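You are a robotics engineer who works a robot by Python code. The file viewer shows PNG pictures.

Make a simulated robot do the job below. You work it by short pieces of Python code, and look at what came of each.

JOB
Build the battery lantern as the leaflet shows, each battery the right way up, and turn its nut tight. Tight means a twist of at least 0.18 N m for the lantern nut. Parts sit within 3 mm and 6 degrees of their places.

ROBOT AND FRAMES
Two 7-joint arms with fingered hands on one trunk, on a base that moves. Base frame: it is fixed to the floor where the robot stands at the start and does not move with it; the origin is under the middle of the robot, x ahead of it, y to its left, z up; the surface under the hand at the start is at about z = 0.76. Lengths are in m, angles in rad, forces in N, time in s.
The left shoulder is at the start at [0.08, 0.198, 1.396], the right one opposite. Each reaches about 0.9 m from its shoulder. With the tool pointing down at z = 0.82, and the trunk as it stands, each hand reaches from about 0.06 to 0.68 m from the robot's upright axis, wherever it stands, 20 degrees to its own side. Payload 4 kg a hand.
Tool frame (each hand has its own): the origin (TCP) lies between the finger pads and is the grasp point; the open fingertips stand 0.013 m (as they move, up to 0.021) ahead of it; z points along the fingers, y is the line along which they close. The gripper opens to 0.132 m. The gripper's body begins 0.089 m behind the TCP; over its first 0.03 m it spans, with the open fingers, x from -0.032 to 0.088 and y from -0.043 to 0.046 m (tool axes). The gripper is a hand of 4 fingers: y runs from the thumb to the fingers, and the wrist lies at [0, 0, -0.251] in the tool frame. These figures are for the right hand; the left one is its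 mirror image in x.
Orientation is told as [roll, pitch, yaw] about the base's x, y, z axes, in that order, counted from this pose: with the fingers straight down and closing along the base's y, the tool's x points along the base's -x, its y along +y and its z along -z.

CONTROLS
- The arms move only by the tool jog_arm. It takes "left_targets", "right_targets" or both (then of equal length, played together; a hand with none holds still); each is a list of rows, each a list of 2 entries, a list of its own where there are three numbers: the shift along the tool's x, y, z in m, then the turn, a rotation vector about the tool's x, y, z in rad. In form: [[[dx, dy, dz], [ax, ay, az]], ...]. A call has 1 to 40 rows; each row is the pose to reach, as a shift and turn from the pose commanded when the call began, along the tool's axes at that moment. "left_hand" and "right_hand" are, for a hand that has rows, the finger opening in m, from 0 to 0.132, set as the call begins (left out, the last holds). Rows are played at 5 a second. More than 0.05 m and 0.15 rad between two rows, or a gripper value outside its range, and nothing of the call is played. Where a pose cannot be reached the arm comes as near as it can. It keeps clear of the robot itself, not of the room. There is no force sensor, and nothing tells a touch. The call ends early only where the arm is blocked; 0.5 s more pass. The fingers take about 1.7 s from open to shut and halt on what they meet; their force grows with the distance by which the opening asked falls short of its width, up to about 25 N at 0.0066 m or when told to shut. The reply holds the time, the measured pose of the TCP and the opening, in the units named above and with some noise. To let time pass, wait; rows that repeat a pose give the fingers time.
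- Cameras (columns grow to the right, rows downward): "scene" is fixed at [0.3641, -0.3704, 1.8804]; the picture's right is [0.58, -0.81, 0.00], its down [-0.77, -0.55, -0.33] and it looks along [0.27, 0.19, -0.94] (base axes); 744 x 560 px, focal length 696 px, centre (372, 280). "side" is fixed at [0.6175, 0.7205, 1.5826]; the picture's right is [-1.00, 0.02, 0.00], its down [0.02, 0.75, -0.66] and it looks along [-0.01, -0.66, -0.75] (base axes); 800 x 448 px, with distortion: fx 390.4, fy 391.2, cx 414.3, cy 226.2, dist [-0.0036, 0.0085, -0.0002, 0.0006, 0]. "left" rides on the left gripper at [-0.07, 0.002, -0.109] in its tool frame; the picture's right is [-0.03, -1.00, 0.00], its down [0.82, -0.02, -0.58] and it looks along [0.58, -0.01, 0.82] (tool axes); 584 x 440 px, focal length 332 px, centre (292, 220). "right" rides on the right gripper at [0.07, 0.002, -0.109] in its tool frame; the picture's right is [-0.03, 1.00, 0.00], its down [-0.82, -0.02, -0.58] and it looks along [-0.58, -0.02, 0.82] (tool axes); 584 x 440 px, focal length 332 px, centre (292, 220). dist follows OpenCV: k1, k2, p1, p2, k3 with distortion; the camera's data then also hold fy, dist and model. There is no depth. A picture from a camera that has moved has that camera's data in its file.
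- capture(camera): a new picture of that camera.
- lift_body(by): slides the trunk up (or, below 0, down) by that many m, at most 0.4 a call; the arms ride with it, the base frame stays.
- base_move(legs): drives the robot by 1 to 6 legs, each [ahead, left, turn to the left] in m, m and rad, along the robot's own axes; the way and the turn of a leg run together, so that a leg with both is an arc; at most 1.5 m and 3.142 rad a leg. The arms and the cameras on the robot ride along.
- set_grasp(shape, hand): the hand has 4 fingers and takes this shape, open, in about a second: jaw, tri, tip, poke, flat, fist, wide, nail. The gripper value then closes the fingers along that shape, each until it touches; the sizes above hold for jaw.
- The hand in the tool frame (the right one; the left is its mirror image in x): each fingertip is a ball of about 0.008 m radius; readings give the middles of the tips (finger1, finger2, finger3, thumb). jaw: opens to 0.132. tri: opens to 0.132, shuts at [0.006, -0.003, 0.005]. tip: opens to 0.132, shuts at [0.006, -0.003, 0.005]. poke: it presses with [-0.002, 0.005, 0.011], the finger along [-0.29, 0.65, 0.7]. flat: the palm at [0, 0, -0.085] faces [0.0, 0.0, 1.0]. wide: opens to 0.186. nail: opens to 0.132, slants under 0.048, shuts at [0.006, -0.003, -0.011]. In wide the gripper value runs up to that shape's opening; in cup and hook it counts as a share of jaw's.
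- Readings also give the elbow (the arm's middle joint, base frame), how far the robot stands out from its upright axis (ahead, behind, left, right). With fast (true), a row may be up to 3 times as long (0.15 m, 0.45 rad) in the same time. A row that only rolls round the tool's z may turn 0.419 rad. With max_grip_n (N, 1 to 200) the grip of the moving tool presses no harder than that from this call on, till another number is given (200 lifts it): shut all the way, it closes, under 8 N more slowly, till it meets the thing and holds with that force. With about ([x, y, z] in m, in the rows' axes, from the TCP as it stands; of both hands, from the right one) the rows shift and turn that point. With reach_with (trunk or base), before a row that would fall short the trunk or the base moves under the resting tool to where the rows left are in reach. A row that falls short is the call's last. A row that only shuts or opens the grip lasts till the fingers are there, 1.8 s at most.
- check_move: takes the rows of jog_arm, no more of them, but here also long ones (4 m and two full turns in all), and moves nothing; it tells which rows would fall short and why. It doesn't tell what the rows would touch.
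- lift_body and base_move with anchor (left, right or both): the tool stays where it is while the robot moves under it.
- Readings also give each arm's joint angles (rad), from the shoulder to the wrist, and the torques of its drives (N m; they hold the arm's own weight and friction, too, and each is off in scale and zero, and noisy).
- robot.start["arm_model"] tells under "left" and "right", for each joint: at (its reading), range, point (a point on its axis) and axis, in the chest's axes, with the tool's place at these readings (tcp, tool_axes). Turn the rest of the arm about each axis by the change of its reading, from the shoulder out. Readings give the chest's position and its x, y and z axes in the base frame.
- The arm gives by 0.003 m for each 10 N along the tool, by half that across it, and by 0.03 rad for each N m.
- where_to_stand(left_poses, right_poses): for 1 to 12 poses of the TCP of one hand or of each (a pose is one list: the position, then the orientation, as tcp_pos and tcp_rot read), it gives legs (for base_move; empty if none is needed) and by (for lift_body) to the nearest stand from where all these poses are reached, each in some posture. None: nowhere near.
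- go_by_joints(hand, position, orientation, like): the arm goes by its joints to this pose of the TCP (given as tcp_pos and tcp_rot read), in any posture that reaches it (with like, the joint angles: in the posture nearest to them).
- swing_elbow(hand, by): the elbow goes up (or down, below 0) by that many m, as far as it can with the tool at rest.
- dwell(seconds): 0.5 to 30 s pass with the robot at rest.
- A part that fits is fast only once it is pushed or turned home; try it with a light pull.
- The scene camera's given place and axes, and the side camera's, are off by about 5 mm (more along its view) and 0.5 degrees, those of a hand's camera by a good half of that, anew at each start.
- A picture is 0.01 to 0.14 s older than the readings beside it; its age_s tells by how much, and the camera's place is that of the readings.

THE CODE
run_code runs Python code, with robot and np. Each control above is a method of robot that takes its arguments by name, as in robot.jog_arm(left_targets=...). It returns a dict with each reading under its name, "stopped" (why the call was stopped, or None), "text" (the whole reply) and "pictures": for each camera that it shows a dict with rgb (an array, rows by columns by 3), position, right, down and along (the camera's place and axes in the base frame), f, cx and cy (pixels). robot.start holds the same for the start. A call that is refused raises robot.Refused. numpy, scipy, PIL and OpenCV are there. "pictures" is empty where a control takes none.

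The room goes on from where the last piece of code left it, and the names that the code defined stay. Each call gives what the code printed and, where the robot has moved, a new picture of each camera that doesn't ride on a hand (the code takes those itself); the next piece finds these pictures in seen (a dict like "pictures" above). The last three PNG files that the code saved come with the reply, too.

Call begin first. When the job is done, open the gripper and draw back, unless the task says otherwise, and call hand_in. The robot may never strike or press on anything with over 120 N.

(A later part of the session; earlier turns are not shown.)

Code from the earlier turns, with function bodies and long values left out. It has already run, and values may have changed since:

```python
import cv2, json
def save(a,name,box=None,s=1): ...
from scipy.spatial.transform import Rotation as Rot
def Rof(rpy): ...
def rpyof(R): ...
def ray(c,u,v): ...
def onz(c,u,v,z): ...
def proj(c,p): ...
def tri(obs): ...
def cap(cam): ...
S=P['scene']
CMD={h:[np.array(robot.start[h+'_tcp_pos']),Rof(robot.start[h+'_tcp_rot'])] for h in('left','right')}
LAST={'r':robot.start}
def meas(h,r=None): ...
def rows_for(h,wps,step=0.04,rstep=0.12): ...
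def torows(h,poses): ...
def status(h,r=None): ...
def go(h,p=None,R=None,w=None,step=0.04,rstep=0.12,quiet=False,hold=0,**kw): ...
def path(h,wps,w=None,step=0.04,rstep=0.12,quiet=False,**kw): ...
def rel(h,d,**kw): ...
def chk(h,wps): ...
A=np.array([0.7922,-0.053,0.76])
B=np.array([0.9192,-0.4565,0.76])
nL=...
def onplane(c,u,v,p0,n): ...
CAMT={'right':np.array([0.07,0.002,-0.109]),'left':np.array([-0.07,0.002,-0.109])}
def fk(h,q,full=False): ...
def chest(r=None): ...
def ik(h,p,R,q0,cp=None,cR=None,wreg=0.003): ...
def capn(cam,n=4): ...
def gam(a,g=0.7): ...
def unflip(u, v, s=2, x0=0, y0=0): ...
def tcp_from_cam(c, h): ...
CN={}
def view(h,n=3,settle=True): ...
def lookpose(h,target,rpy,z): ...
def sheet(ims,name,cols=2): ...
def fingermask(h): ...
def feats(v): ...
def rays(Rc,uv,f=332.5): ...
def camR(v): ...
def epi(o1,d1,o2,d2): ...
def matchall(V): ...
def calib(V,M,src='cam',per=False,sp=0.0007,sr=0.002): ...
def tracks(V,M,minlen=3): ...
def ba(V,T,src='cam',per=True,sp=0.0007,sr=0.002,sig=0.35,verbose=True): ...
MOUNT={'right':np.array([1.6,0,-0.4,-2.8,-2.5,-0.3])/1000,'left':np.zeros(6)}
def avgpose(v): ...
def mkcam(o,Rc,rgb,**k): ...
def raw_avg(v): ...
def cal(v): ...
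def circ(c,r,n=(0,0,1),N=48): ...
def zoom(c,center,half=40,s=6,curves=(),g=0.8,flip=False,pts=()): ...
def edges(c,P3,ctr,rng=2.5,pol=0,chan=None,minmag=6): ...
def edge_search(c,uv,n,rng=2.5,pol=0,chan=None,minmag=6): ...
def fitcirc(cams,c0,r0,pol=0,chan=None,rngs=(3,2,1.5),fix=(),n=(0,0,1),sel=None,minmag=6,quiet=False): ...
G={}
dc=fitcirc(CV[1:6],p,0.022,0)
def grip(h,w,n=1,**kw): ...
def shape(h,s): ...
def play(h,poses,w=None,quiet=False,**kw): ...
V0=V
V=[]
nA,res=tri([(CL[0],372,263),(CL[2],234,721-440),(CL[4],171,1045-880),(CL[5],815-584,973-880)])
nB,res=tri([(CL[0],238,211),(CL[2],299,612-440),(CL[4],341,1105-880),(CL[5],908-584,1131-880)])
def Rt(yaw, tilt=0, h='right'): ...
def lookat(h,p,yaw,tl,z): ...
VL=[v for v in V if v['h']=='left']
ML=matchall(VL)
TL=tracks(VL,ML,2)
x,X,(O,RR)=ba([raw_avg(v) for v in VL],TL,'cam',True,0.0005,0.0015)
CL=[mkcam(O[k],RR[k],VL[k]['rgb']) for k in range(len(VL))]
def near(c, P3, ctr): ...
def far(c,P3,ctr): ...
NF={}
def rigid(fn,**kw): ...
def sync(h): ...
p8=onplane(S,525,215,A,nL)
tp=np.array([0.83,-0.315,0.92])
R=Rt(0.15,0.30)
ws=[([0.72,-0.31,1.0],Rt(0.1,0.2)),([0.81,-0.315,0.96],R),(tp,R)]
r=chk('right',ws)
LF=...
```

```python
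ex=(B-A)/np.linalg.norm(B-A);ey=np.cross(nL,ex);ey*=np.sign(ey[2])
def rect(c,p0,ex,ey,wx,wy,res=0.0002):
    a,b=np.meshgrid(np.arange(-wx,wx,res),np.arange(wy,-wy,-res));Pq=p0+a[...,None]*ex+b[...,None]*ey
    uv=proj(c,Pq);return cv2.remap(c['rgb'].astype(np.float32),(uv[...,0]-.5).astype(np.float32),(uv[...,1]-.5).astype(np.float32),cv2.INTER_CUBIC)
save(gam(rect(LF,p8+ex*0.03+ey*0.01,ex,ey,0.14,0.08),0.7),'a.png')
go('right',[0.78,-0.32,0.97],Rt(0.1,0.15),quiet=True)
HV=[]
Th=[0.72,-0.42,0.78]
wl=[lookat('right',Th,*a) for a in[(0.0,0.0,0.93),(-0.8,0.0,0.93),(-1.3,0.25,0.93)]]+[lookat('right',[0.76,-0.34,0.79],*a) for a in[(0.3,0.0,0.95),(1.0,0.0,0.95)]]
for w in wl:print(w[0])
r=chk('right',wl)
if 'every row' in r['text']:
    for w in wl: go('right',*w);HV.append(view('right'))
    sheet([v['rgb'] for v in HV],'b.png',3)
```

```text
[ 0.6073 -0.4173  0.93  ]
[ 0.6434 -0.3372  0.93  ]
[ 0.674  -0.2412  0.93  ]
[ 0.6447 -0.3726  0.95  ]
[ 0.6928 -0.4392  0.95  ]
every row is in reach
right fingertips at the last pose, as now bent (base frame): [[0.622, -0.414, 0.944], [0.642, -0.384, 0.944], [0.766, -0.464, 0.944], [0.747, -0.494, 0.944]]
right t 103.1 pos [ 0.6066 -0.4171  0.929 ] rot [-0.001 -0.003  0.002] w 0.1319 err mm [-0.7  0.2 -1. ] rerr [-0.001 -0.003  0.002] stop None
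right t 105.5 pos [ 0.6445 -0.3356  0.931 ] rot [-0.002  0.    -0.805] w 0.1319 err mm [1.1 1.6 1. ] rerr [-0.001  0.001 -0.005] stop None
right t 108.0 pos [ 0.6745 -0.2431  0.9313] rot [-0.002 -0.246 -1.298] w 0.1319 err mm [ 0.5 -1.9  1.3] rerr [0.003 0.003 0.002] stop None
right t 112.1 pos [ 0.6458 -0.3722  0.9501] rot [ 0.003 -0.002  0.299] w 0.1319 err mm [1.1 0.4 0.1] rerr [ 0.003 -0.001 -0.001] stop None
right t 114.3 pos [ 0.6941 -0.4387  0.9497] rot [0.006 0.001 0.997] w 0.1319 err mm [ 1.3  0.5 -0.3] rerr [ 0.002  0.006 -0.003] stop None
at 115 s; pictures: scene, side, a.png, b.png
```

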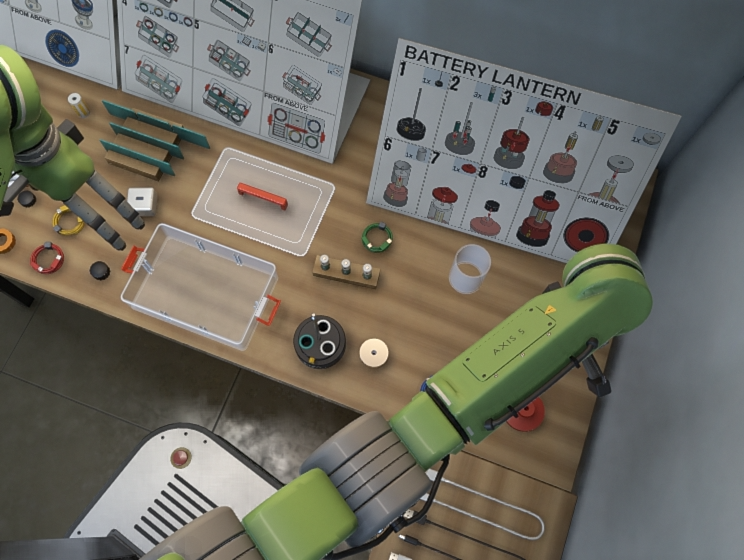

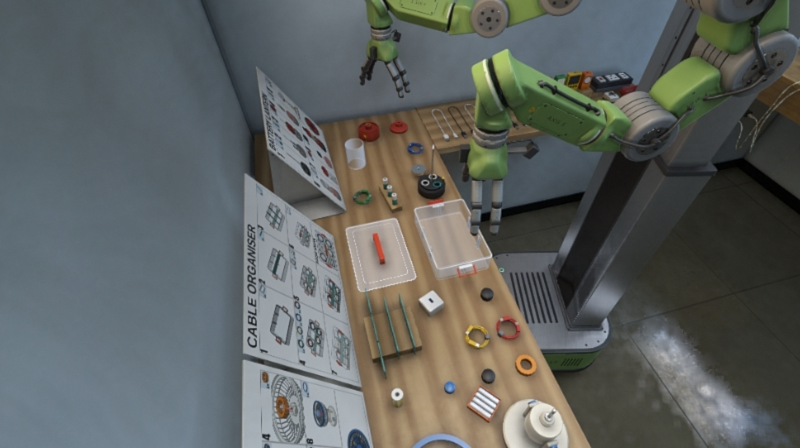

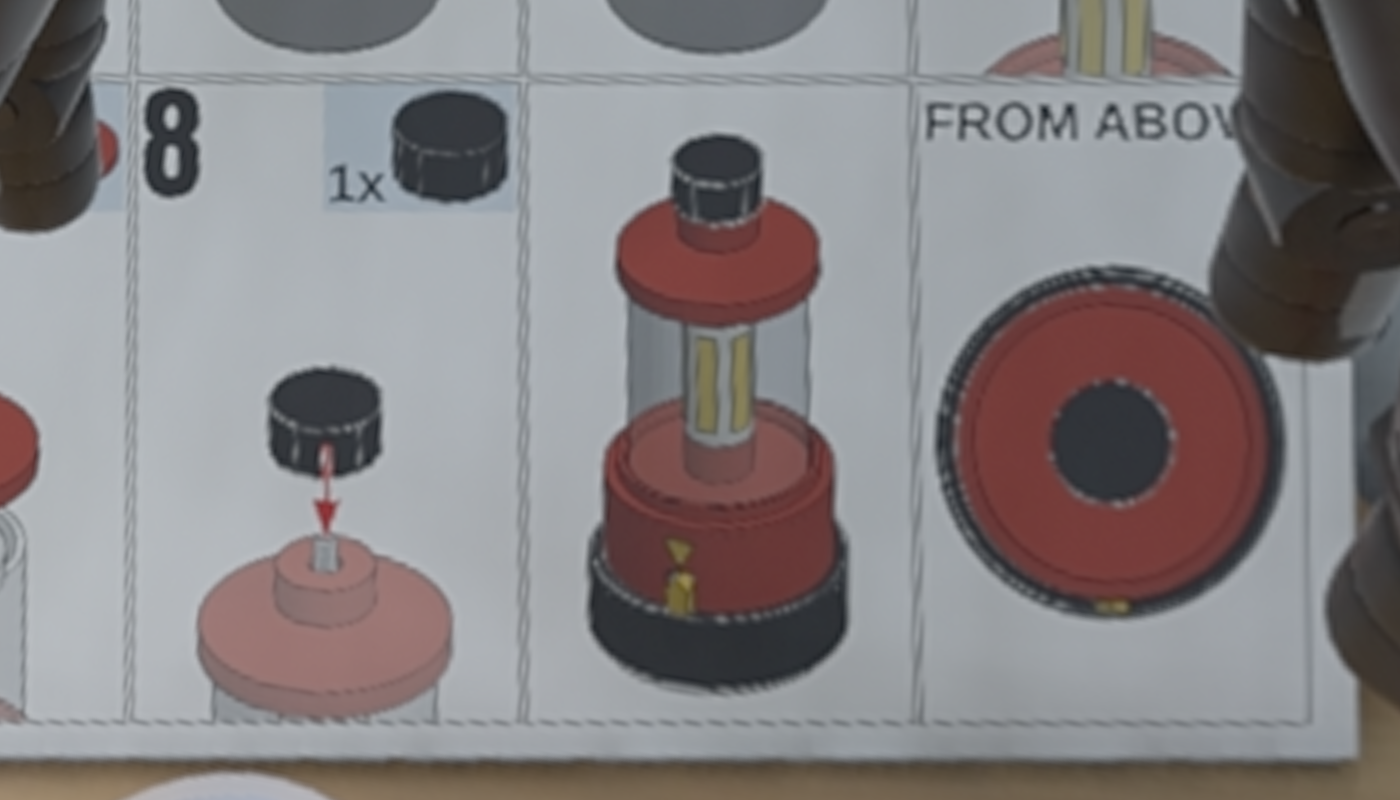

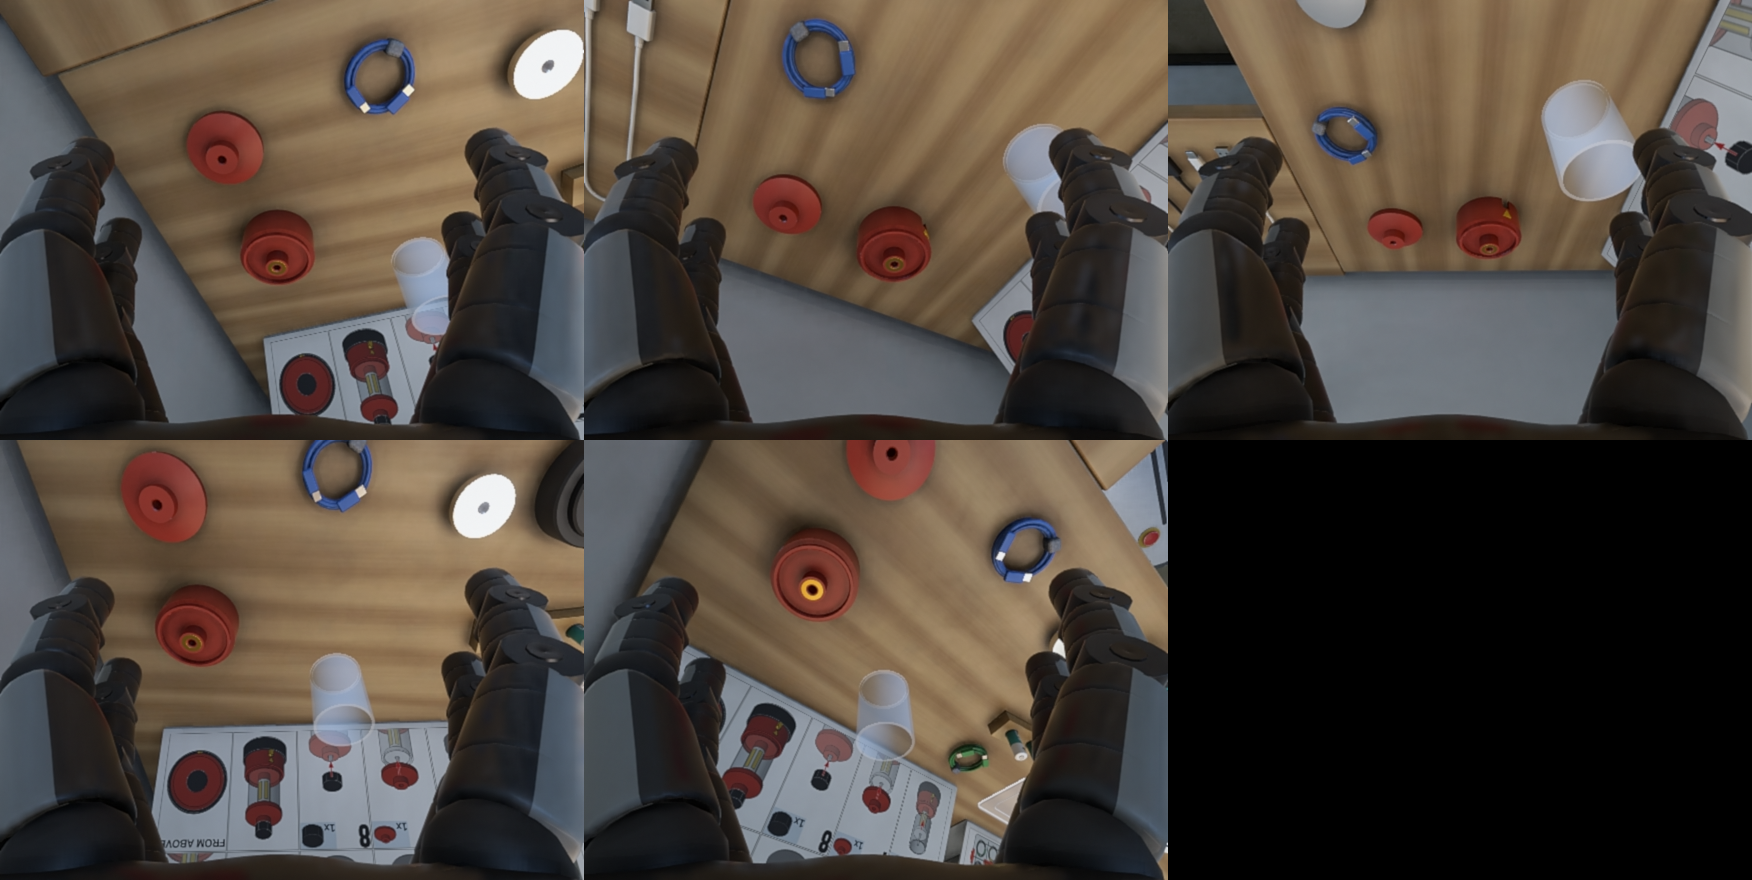

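```python
VR=V0+HV+[LF['raw']]
MR=matchall(VR);TR=tracks(VR,MR,3);print(len(TR))
x,X,(O,RR)=ba([raw_avg(v) for v in VR],TR,'cam',True,0.0005,0.0015);MOUNT['right']=x[:6]
CV=[mkcam(O[k],RR[k],VR[k]['rgb']) for k in range(len(VR))];CH=CV[8:13];CB=CV[:8]
hb,res=tri([(CH[0],276.5,267.5),(CH[1],894-584,264),(CH[3],192,643-440),(CH[4],812-584,589-440)]);print(hb,res)
cb,res=tri([(CH[0],222,159),(CH[1],783-584,217.5),(CH[3],157,505-440),(CH[4],892-584,453-440)]);print(cb,res)
hb=fitcirc(CH,hb,0.004,1,rngs=(2,1.5))
cb=fitcirc(CH,cb,0.004,1,(1,0,0),rngs=(2,1.5))
ht=fitcirc(CH,np.r_[hb[:2],0.795],0.036,0,rngs=(4,3,2),sel=far,fix=(0,1))
hbo=fitcirc(CH,np.r_[hb[:2],0.76],0.036,0,rngs=(3,2),sel=near,fix=(0,1,2))
ct=fitcirc(CH[:4],np.r_[cb[:2],0.767],0.032,0,rngs=(4,3,2),sel=far,fix=(0,1))
sheet([zoom(c,hb[:3]-[0,0,.02],55,5,[circ(x[:3],x[3]) for x in(hb,ht,hbo)],g=0.6) for c in CH[:3]]+[zoom(c,cb[:3]-[0,0,.01],55,5,[circ(x[:3],x[3]) for x in(cb,ct)],g=0.6) for c in CH[:3]],'a.png',3)
```

```text
280
cam True median px 0.2143964233497087 mount [ 0.72    0.4967 -1.3964 -2.3074 -0.3114 -2.8656] sd [0.32   0.7904 0.9547 0.8453 0.9265 1.033 ]
[[ 0.1 -0.  -0.  -0.8  0.4 -1. ]
 [-0.5  0.1  0.1 -0.1 -0.1  1.2]
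 [ 0.5  0.4 -0.1  0.4 -1.6 -0.2]
 [-0.2 -0.  -0.1  0.1  0.1  0.5]
 [-0.   0.2  0.3  0.3 -1.  -1.2]
 [ 0.4 -0.5 -0.1  0.6  0.5 -0.3]
 [-0.1 -0.2 -0.5  0.3  0.8  0.5]
 [ 0.2  0.2  0.4  0.4 -1.6 -1.4]
 [ 0.1 -0.4  0.  -0.3  1.1 -0. ]
 [ 0.3 -0.3 -0.6 -0.6  0.4  0.5]
 [-0.   0.6 -0.1 -0.5  1.3  2.4]
 [-0.4 -0.3 -0.2 -0.1  0.3 -0.8]
 [-0.5  0.1  0.6  0.6  0.9  1.1]
 [ 0.1  0.1  0.3  1.  -0.4 -1.1]]
[ 0.7583 -0.4348  0.8041] [0.0002, 0.0002, 0.0004, 0.0001]
[ 0.6537 -0.4763  0.7837] [0.0002, 0.0001, 0.0002, 0.0001]
circle [ 758.18 -434.43  804.57    3.33] n 207 med 0.14
circle [ 653.66 -475.81  784.91    3.53] n 239 med 0.22
circle [ 758.18 -434.43  790.41   37.27] n 103 med 0.26
circle [ 758.18 -434.43  760.     37.27] n 96 med 0.13
circle [ 653.66 -475.81  767.14   33.08] n 89 med 0.12
at 115 s; pictures: a.png
```

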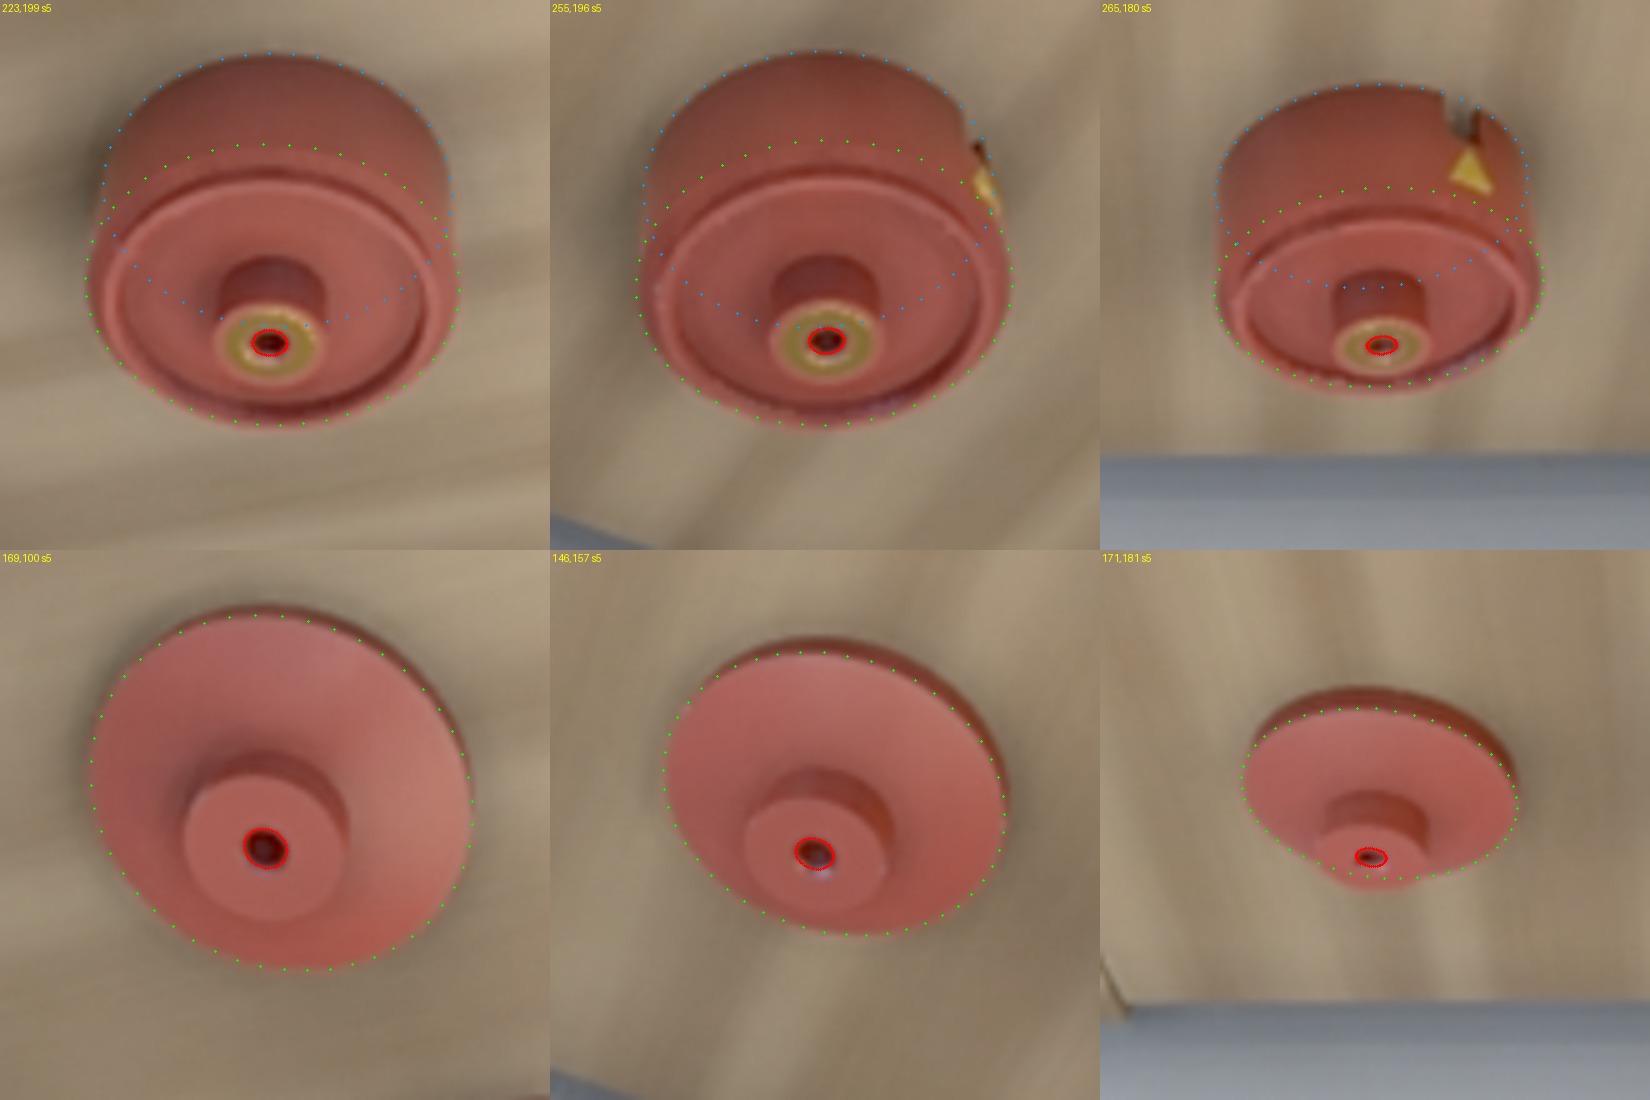

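```python
def fitbase(cams,G):
    out={}
    for n,ch in[('A',None),('B',None),('T',(0,1,0))]:
        a=fitcirc(cams,G[n],0.0082,1,ch,rngs=(2,1.5,1.5),quiet=True);b=fitcirc(cams,a[:3],0.0118,-1,ch,rngs=(1.5,1.5),quiet=True);out[n]=(a[:3]+b[:3])/2
    out['c']=np.mean([out[k] for k in 'ABT'],0);return out
G=fitbase(CB,G);print(G);ctr=G['c']
bo=fitcirc(CB,np.r_[ctr[:2],0.76],0.042,1,rngs=(3,2),sel=near,fix=(0,1))
bo2=fitcirc(CB,np.r_[ctr[:2],0.79],0.042,1,rngs=(3,2),sel=far,fix=(0,1))
bo3=fitcirc(CB,np.r_[ctr[:2],0.7965],0.033,0,rngs=(2,2),fix=(0,1),minmag=2)
BT=[]
for b in([0.6625,-0.0797,0.81],[0.675,-0.1125,0.81],[0.688,-0.1453,0.81]):
    BT.append(fitcirc([CB[k] for k in(0,2,3,4,6,7)],b,0.007,-1,rngs=(2.5,2,1.5)))
dc=fitcirc(CB[1:6]+[CH[0],CH[3]],dc[:3],dc[3],0)
dcb=fitcirc(CB,np.r_[dc[:2],0.76],dc[3],0,rngs=(3,2),sel=near,fix=(0,1,2),minmag=3)
g,res=tri([(CH[2],1597-1168,170),(CH[3],343,725-440),(CH[4],885-584,743-440)]);print(g,res)
gl=fitcirc(CH[2:5],g,0.028,0,rngs=(3,2,1.5),minmag=3)
sheet([zoom(c,ctr-[0,0,.01],55,5,[circ(x[:3],x[3]) for x in(bo,bo2,bo3)],g=0.6) for c in (CB[0],CB[3],CB[5])]+[zoom(c,dc[:3]-[0,0,.01],28,550/56,[circ(x[:3],x[3]) for x in(dc,dcb)],g=0.8) for c in (CB[5],CB[6])]+[zoom(CH[3],gl[:3]-[0,0,.03],55,5,[circ(gl[:3],gl[3]),circ(np.r_[gl[:2],.76],gl[3])])],'a.png',3)
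```

```text
{'A': array([ 0.548 , -0.1699,  0.7973]), 'B': array([ 0.5713, -0.1431,  0.7973]), 'T': array([ 0.5364, -0.1362,  0.7972]), 'c': array([ 0.5519, -0.1497,  0.7972])}
circle [ 551.91 -149.73  763.23   41.81] n 176 med 0.17
circle [ 551.91 -149.73  786.81   41.88] n 171 med 0.09
circle [ 551.91 -149.73  796.39   32.06] n 297 med 0.39
circle [661.89 -78.59 811.44   6.99] n 284 med 0.13
circle [ 676.04 -111.67  811.54    7.06] n 288 med 0.13
circle [ 690.09 -144.73  811.53    7.08] n 288 med 0.14
circle [ 588.47 -230.97  777.4    23.28] n 331 med 0.16
circle [ 588.47 -230.97  760.     22.73] n 105 med 0.75
[ 0.7887 -0.28    0.8377] [0.0023, 0.001, 0.0019]
circle [ 790.48 -281.07  839.01   27.57] n 131 med 0.33
at 115 s; pictures: a.png
```

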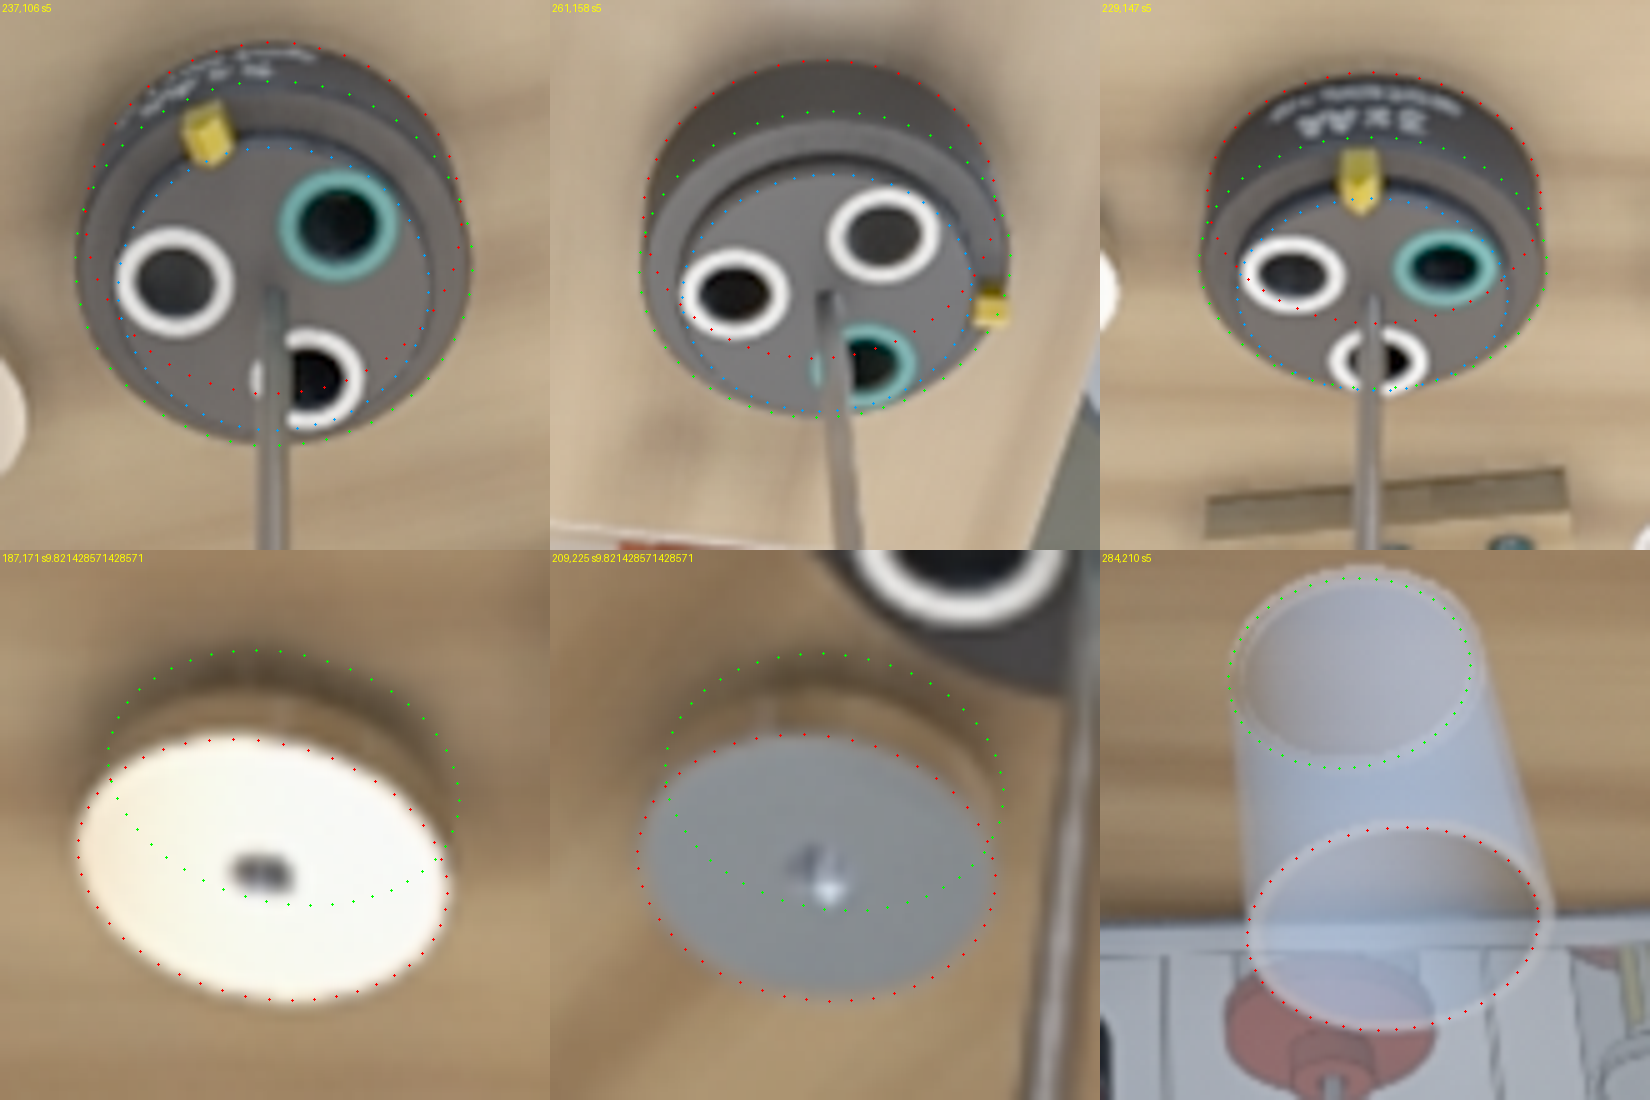

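```python
D2R=np.pi/180
def leanR(h,lean,tilt): return Rt(lean*D2R-(np.pi if h=='right' else 0),tilt*D2R,h)
PIN={'right':np.array([-0.018,0,0.005]),'left':np.array([0.018,0,0.005])}
def pinch(h,pt,lean,tilt):
    R=leanR(h,lean,tilt);return np.array(pt,float)-R@PIN[h],R
def obs(h,target,lean,tilt,dist):
    R=leanR(h,lean,tilt);return np.array(target)-R@CN[h][:,2]*dist-R@CAMT[h],R
def look(h,n=3):
    c=cal(view(h,n));V.pop();return c
ol=obs('left',[0.55,-0.16,0.80],150,15,0.30);print(ol[0])
pk=pinch('right',np.r_[BT[2][:2],0.8045],-80,12);print(pk[0])
hov=(pk[0]+[0,0,0.05],pk[1])
chk('left',[(ol[0]+[0,0,0.1],ol[1]),ol])
chk('right',[([0.70,-0.22,0.97],pk[1]),hov,pk])
pa=pinch('right',np.r_[G['A'][:2],0.81],-101,12);pb=pinch('right',np.r_[G['B'][:2],0.81],19,12)
chk('right',[([0.70,-0.22,0.97],pk[1]),(pa[0]+[0,0,.06],pa[1]),pa])
```

```text
[ 0.4319 -0.0948  0.905 ]
[ 0.6933 -0.1631  0.8056]
every row is in reach
left fingertips at the last pose, as now bent (base frame): [[0.381, -0.151, 0.896], [0.411, -0.169, 0.905], [0.485, -0.041, 0.906], [0.455, -0.023, 0.896]]
right hand would fall short: row 3 (row 3: joint 5 at its end (1 is at the shoulder); short by 0.024 m and 0.0 rad; another posture of the arm reaches the last pose; with reach_with the robot looks for a place from which the rows are in reach)
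right fingertips at the last pose, as now bent (base frame): [[0.625, -0.192, 0.796], [0.619, -0.158, 0.804], [0.764, -0.132, 0.804], [0.77, -0.167, 0.796]]
every row is in reach
right fingertips at the last pose, as now bent (base frame): [[0.47, -0.19, 0.802], [0.477, -0.156, 0.81], [0.622, -0.184, 0.809], [0.615, -0.219, 0.802]]
at 115 s; pictures: scene, side
```

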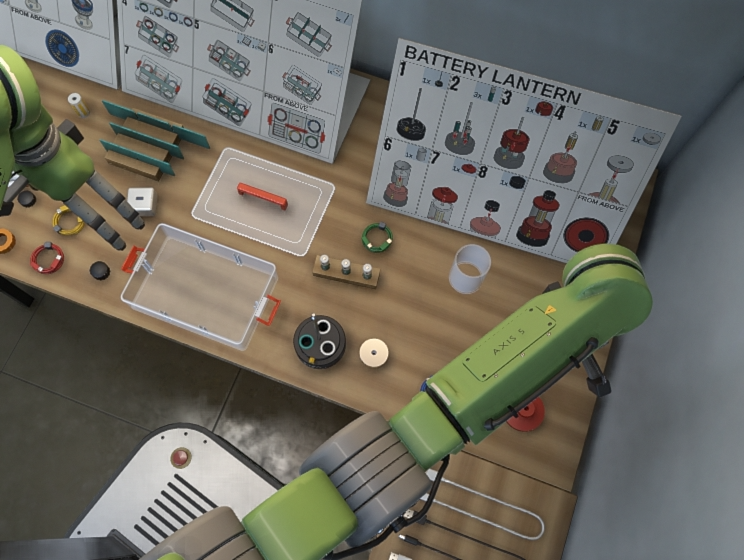

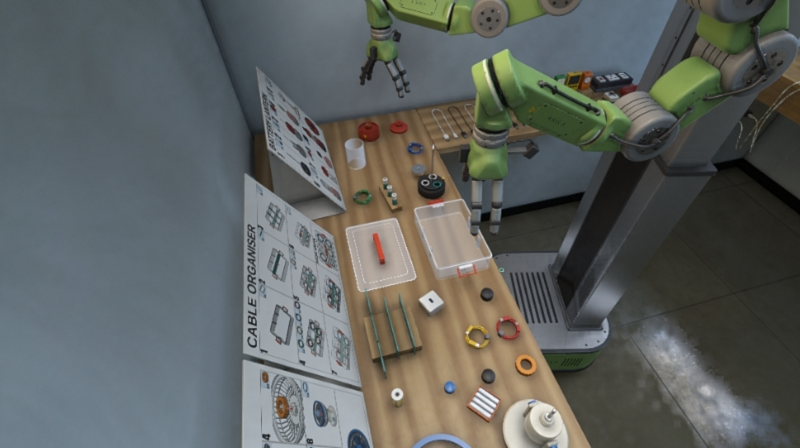

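```python
r=robot.lift_body(by=-0.08,anchor='both');LAST['r']=r;print(r['text'])
status('left');status('right')
chk('left',[(ol[0]+[0,0,0.1],ol[1]),ol])
chk('right',[([0.70,-0.22,0.97],pk[1]),hov,pk])
```

```text
t: 115.2
left_tcp_pos: [0.4808, 0.167, 1.0287]
left_tcp_rot: [-0.003, 0.0, -3.133]
left_width: 0.1319
left_shape: jaw
left_fingertips: [[-0.0178, 0.0742, 0.0053], [0.0178, 0.0738, 0.0047], [0.0182, -0.0742, 0.0052], [-0.0179, -0.0744, 0.0053]]
left_joint angles: [0.166, -0.682, 1.267, 1.482, 1.824, 2.88, 0.098]
left_joint torques: [-0.27, 4.09, 9.21, 4.98, 0.01, -0.02, -0.03]
left_elbow: [0.1985, 0.1198, 1.1662]
left hand out of reach, approached as far as the arm can: row 1
right_tcp_pos: [0.695, -0.4392, 0.9484]
right_tcp_rot: [0.004, 0.001, 0.997]
right_width: 0.1319
right_shape: jaw
right_fingertips: [[0.0174, 0.0737, 0.0051], [-0.0182, 0.0749, 0.0045], [-0.0178, -0.0747, 0.0045], [0.0184, -0.0736, 0.0049]]
right_joint angles: [0.305, 0.463, 0.463, 0.784, 2.414, 2.117, -0.459]
right_joint torques: [1.54, 11.67, 10.27, 9.7, -0.13, 0.07, -0.12]
right_elbow: [0.3971, -0.3447, 1.1938]
trunk travel left (down, up): [-0.826, 0.014]
robot x, y, heading: [0.1006, -0.0796, 0.001]
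stands out: [0.679, 0.275, 0.332, 0.444]
chest position: [0.1021, -0.0803, 1.4172]
chest axes: [[1.0, 0.0001, -0.002], [-0.0001, 1.0, 0.0004], [0.002, -0.0004, 1.0]]
left t 115.2 pos [0.4808 0.167  1.0287] rot [-0.003  0.    -3.133] w 0.1319 err mm [ 0.1 -2.6  1.2] rerr [-0.    -0.001  0.001] stop None
right t 115.2 pos [ 0.695  -0.4392  0.9484] rot [0.004 0.001 0.997] w 0.1319 err mm [ 2.2  0.  -1.6] rerr [ 0.001  0.004 -0.003] stop None
every row is in reach
left fingertips at the last pose, as now bent (base frame): [[0.381, -0.151, 0.896], [0.411, -0.169, 0.905], [0.485, -0.041, 0.906], [0.455, -0.023, 0.896]]
right hand would fall short: row 3 (row 3: joint 5 at its end (1 is at the shoulder); short by 0.021 m and 0.0 rad; another posture of the arm reaches the last pose; with reach_with the robot looks for a place from which the rows are in reach)
right fingertips at the last pose, as now bent (base frame): [[0.624, -0.192, 0.796], [0.618, -0.157, 0.804], [0.764, -0.132, 0.804], [0.77, -0.166, 0.796]]
at 115 s; pictures: scene, side
```

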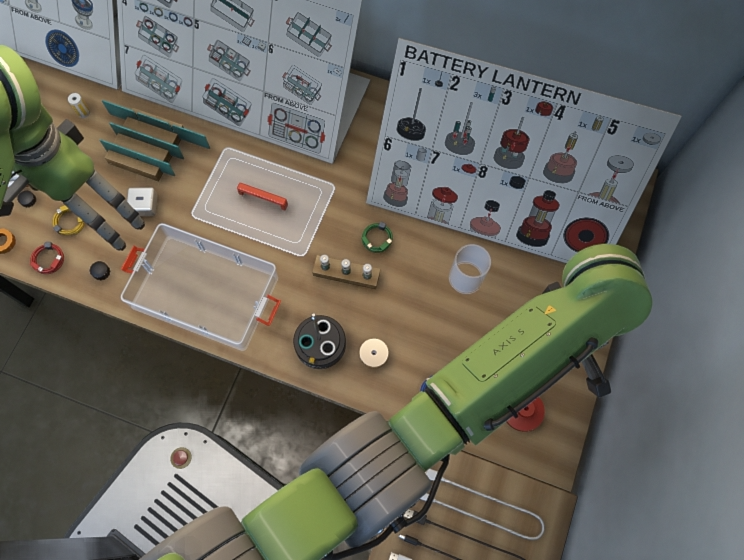

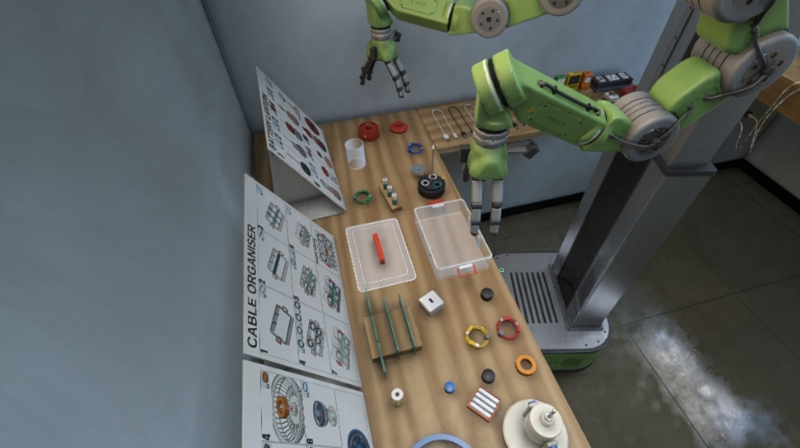

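```python
r=robot.lift_body(by=-0.08);LAST['r']=r;print(r['chest position'],r['stopped'])
sync('left');sync('right')
chk('left',[([0.42,0.05,0.95],ol[1]),ol])
chk('right',[([0.69,-0.42,0.93],CMD['right'][1]),([0.68,-0.22,0.93],pk[1]),hov,pk])
```

```text
[0.1019, -0.0796, 1.3389] None
left t 117.3 pos [0.4791 0.1687 0.9488] rot [-0.003  0.    -3.133] w 0.1319 err mm [-1.2  0.3  0.1] rerr [-0.001 -0.     0.001] stop None
right t 117.8 pos [ 0.6933 -0.44    0.8682] rot [0.006 0.001 0.997] w 0.1319 err mm [ 0.1 -0.9  0.2] rerr [ 0.001  0.001 -0.001] stop None
left hand would fall short: row 1, 2 (row 1: the arm would meet the robot's body; short by 0.133 m and 0.576 rad; another posture of the arm reaches the last pose; with reach_with the robot looks for a place from which the rows are in reach)
left fingertips at the last pose, as now bent (base frame): [[0.381, -0.15, 0.895], [0.411, -0.168, 0.904], [0.485, -0.039, 0.904], [0.455, -0.022, 0.895]]
every row is in reach
right fingertips at the last pose, as now bent (base frame): [[0.624, -0.192, 0.797], [0.617, -0.158, 0.805], [0.763, -0.132, 0.805], [0.769, -0.166, 0.798]]
at 118 s; pictures: scene, side
```

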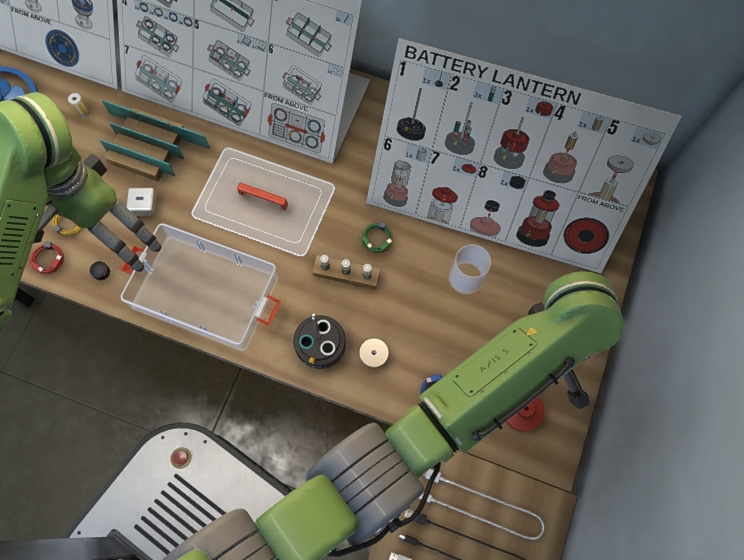

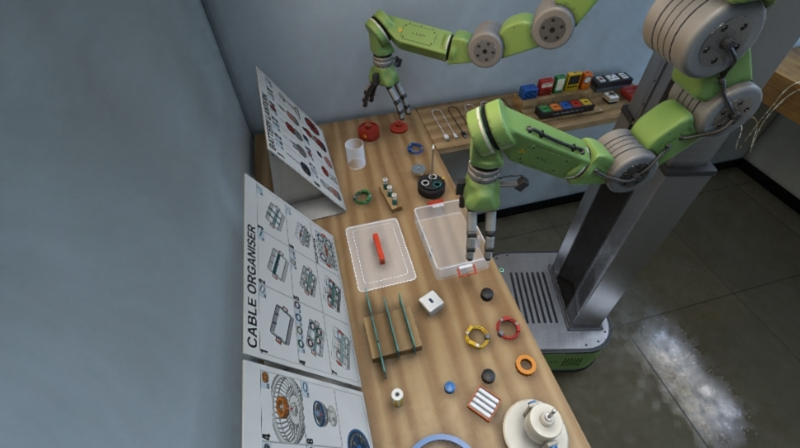

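```python
def ok(h,wps):
    ps=[(np.array(p,float),R) for p,R in wps]
    t=robot.check_move(**{h+'_targets':torows(h,ps)})['text'].split('\n')[0]
    return True if 'every row' in t else t[:150]
for lean,tilt,dist in[(150,15,0.3),(140,15,0.28),(130,15,0.28),(140,25,0.28),(150,25,0.28),(140,5,0.3),(120,15,0.28)]:
    o=obs('left',[0.55,-0.16,0.80],lean,tilt,dist)
    print(lean,tilt,dist,o[0],ok('left',[([0.52,0.12,0.91],CMD['left'][1]),([0.50,0.02,0.90],o[1]),o]))
```

```text
150 15 0.3 [ 0.4319 -0.0948  0.905 ] True
140 15 0.28 [ 0.457  -0.0849  0.8923] True
130 15 0.28 [ 0.4714 -0.0699  0.8923] True
140 25 0.28 [ 0.4461 -0.0758  0.8701] True
150 25 0.28 [ 0.4331 -0.0951  0.8701] True
140 5 0.3 [ 0.4606 -0.0883  0.9269] True
120 15 0.28 [ 0.4883 -0.0576  0.8923] True
at 118 s; pictures: scene, side
```

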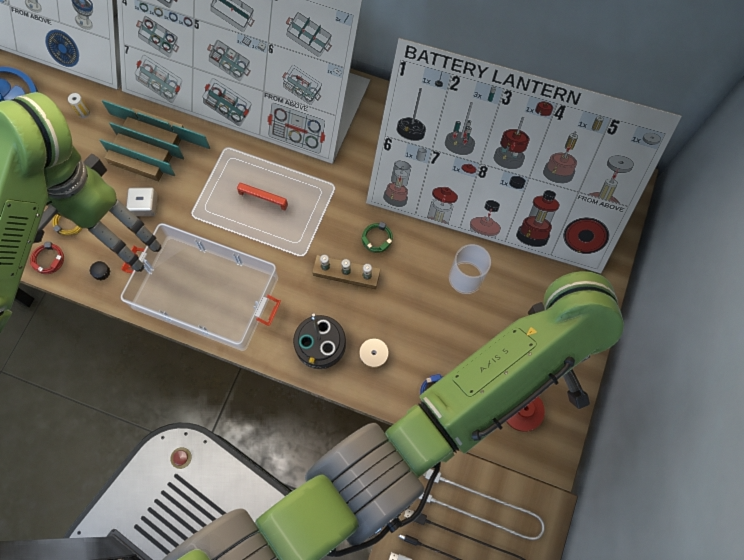

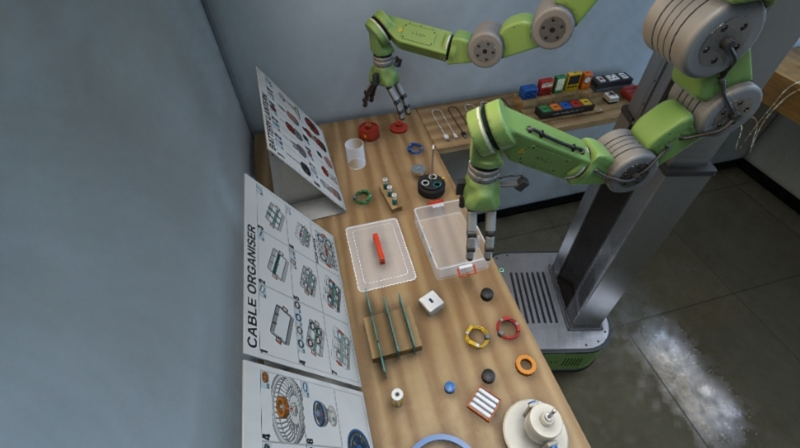

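```python
ol=obs('left',[0.55,-0.16,0.80],150,20,0.29)
path('left',[([0.52,0.12,0.91],None),([0.49,0.02,0.90],ol[1]),ol])
path('right',[([0.69,-0.42,0.93],None),([0.68,-0.22,0.93],pk[1]),(pk[0]+[0,0,0.035],pk[1])],w=0.03)
cl=look('left');cr=look('right')
b=fitcirc([cr],BT[2][:3],0.007,-1,fix=(2,3),rngs=(4,2,1.5));b2=fitcirc([cr],BT[1][:3],0.007,-1,fix=(2,3),rngs=(4,2,1.5))
print(fitbase([cl],G))
tips=[cr['tcp'][0]+cr['tcp'][1]@np.array(t) for t in LAST['r']['right_fingertips']]
sheet([zoom(cr,(292,200),110,3,[circ(b[:3],.007),circ(b2[:3],.007),np.array(tips)]),zoom(cl,(292,220),220,1.5,[np.array(tips)])],'a.png')
```

```text
left t 121.4 pos [ 0.4309 -0.0925  0.8866] rot [-0.003  0.347  2.614] w 0.1319 err mm [-0.7  1.9 -0.6] rerr [ 0.003  0.    -0.003] stop None
right t 124.9 pos [ 0.6946 -0.163   0.8417] rot [ 0.003 -0.21   1.749] w 0.0298 err mm [1.3 0.1 1.1] rerr [0.    0.003 0.004] stop None
circle [ 690.12 -144.76  811.53    7.  ] n 45 med 0.25
circle [ 676.11 -111.52  811.54    7.  ] n 48 med 0.08
{'A': array([ 0.3662, -0.0557,  0.9459]), 'B': array([ 0.3545, -0.0472,  0.9554]), 'T': array([ 0.355 , -0.047 ,  0.9543]), 'c': array([ 0.3586, -0.05  ,  0.9518])}
at 126 s; pictures: scene, side, a.png
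```

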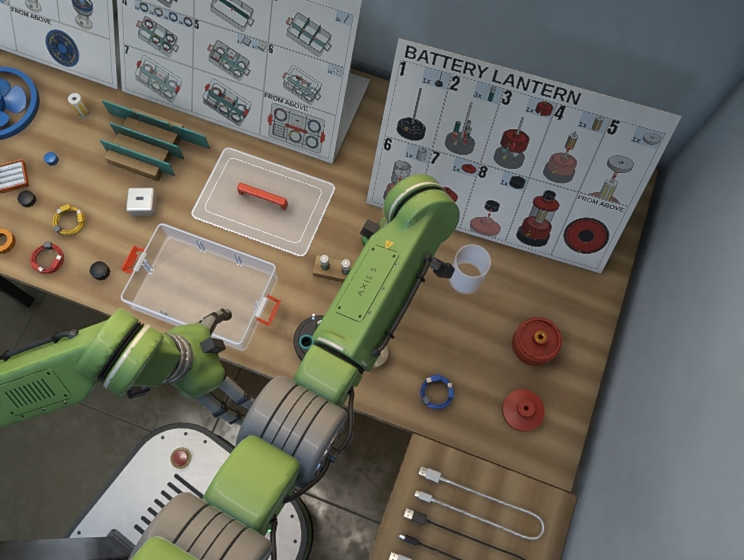

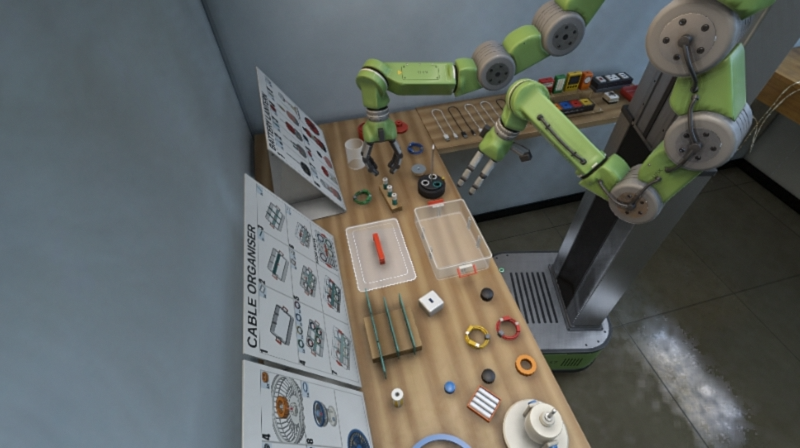

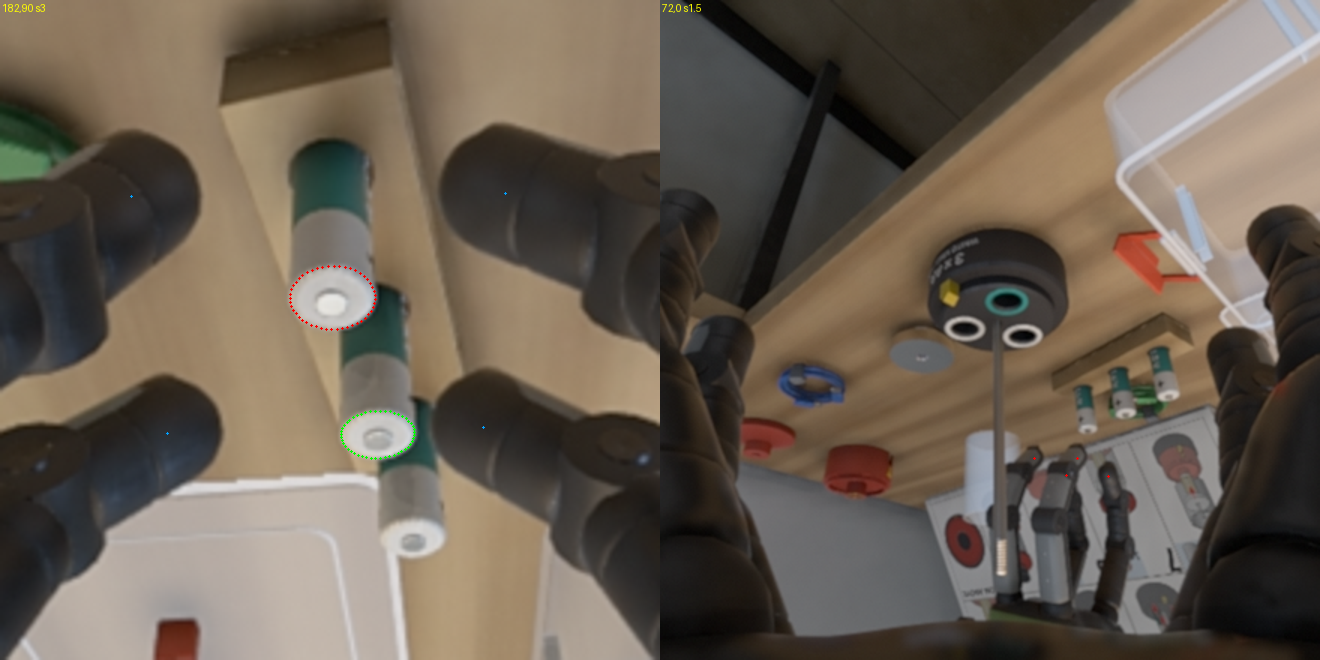

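```python
OFF={h:[np.zeros(3),np.eye(3)] for h in CMD}   # command minus wanted
def want(h,p,R): return np.array(p)+OFF[h][0],OFF[h][1]@R
def tcpnow(h):
    c=cal(view(h,1));V.pop();return c['tcp']
def goto(h,p,R,step=0.04,fix=1,tol=0.0005,**kw):
    go(h,*want(h,p,R),step=step,quiet=True,**kw)
    for i in range(fix+1):
        q,Q=tcpnow(h);e=np.array(p)-q;er=Rot.from_matrix(R@Q.T).as_rotvec()
        print(h,'err mm',np.round(e*1000,1),'mrad',np.round(er*1000,1))
        if i==fix or (np.linalg.norm(e)<tol and np.linalg.norm(er)<0.004) or np.linalg.norm(e)>0.006: break
        OFF[h][0]=OFF[h][0]+0.8*e;OFF[h][1]=Rot.from_rotvec(0.6*er).as_matrix()@OFF[h][1]
        go(h,*want(h,p,R),quiet=True)
goto('right',pk[0]+[0,0,0.02],pk[1],step=0.01,fix=2)
goto('right',pk[0],pk[1],step=0.007,fix=1)
cl=look('left');cr=look('right')
b=fitcirc([cr],BT[2][:3],0.007,-1,fix=(2,3),rngs=(4,2,1.5))
def intool(c,p): return c['tcp'][1].T@(np.array(p)-c['tcp'][0])
print(intool(cr,b[:3]),intool(cr,b[:3]-[0,0,.007]))
sheet([zoom(cr,(292,200),110,3,[circ(b[:3],.007)]),zoom(cl,BT[2][:3],55,6)],'a.png')
```

```text
right err mm [-1.6  0.3 -1.2] mrad [ 1.9 -1.1 -2.8]
right err mm [-0.4 -0.3  1. ] mrad [ 1.2 -1.6 -2.8]
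right err mm [ 1.4  1.2 -0.9] mrad [-4.5  4.2 -2.5]
right err mm [0.4 0.4 1. ] mrad [-3.8  5.2 -2.6]
right err mm [ 0.6 -0.  -0.5] mrad [-4.   4.4 -2.4]
circle [ 689.92 -144.58  811.53    7.  ] n 48 med 0.15
[-0.0194 -0.0005 -0.0014] [-0.0179 -0.0004  0.0055]
at 133 s; pictures: scene, side, a.png
```

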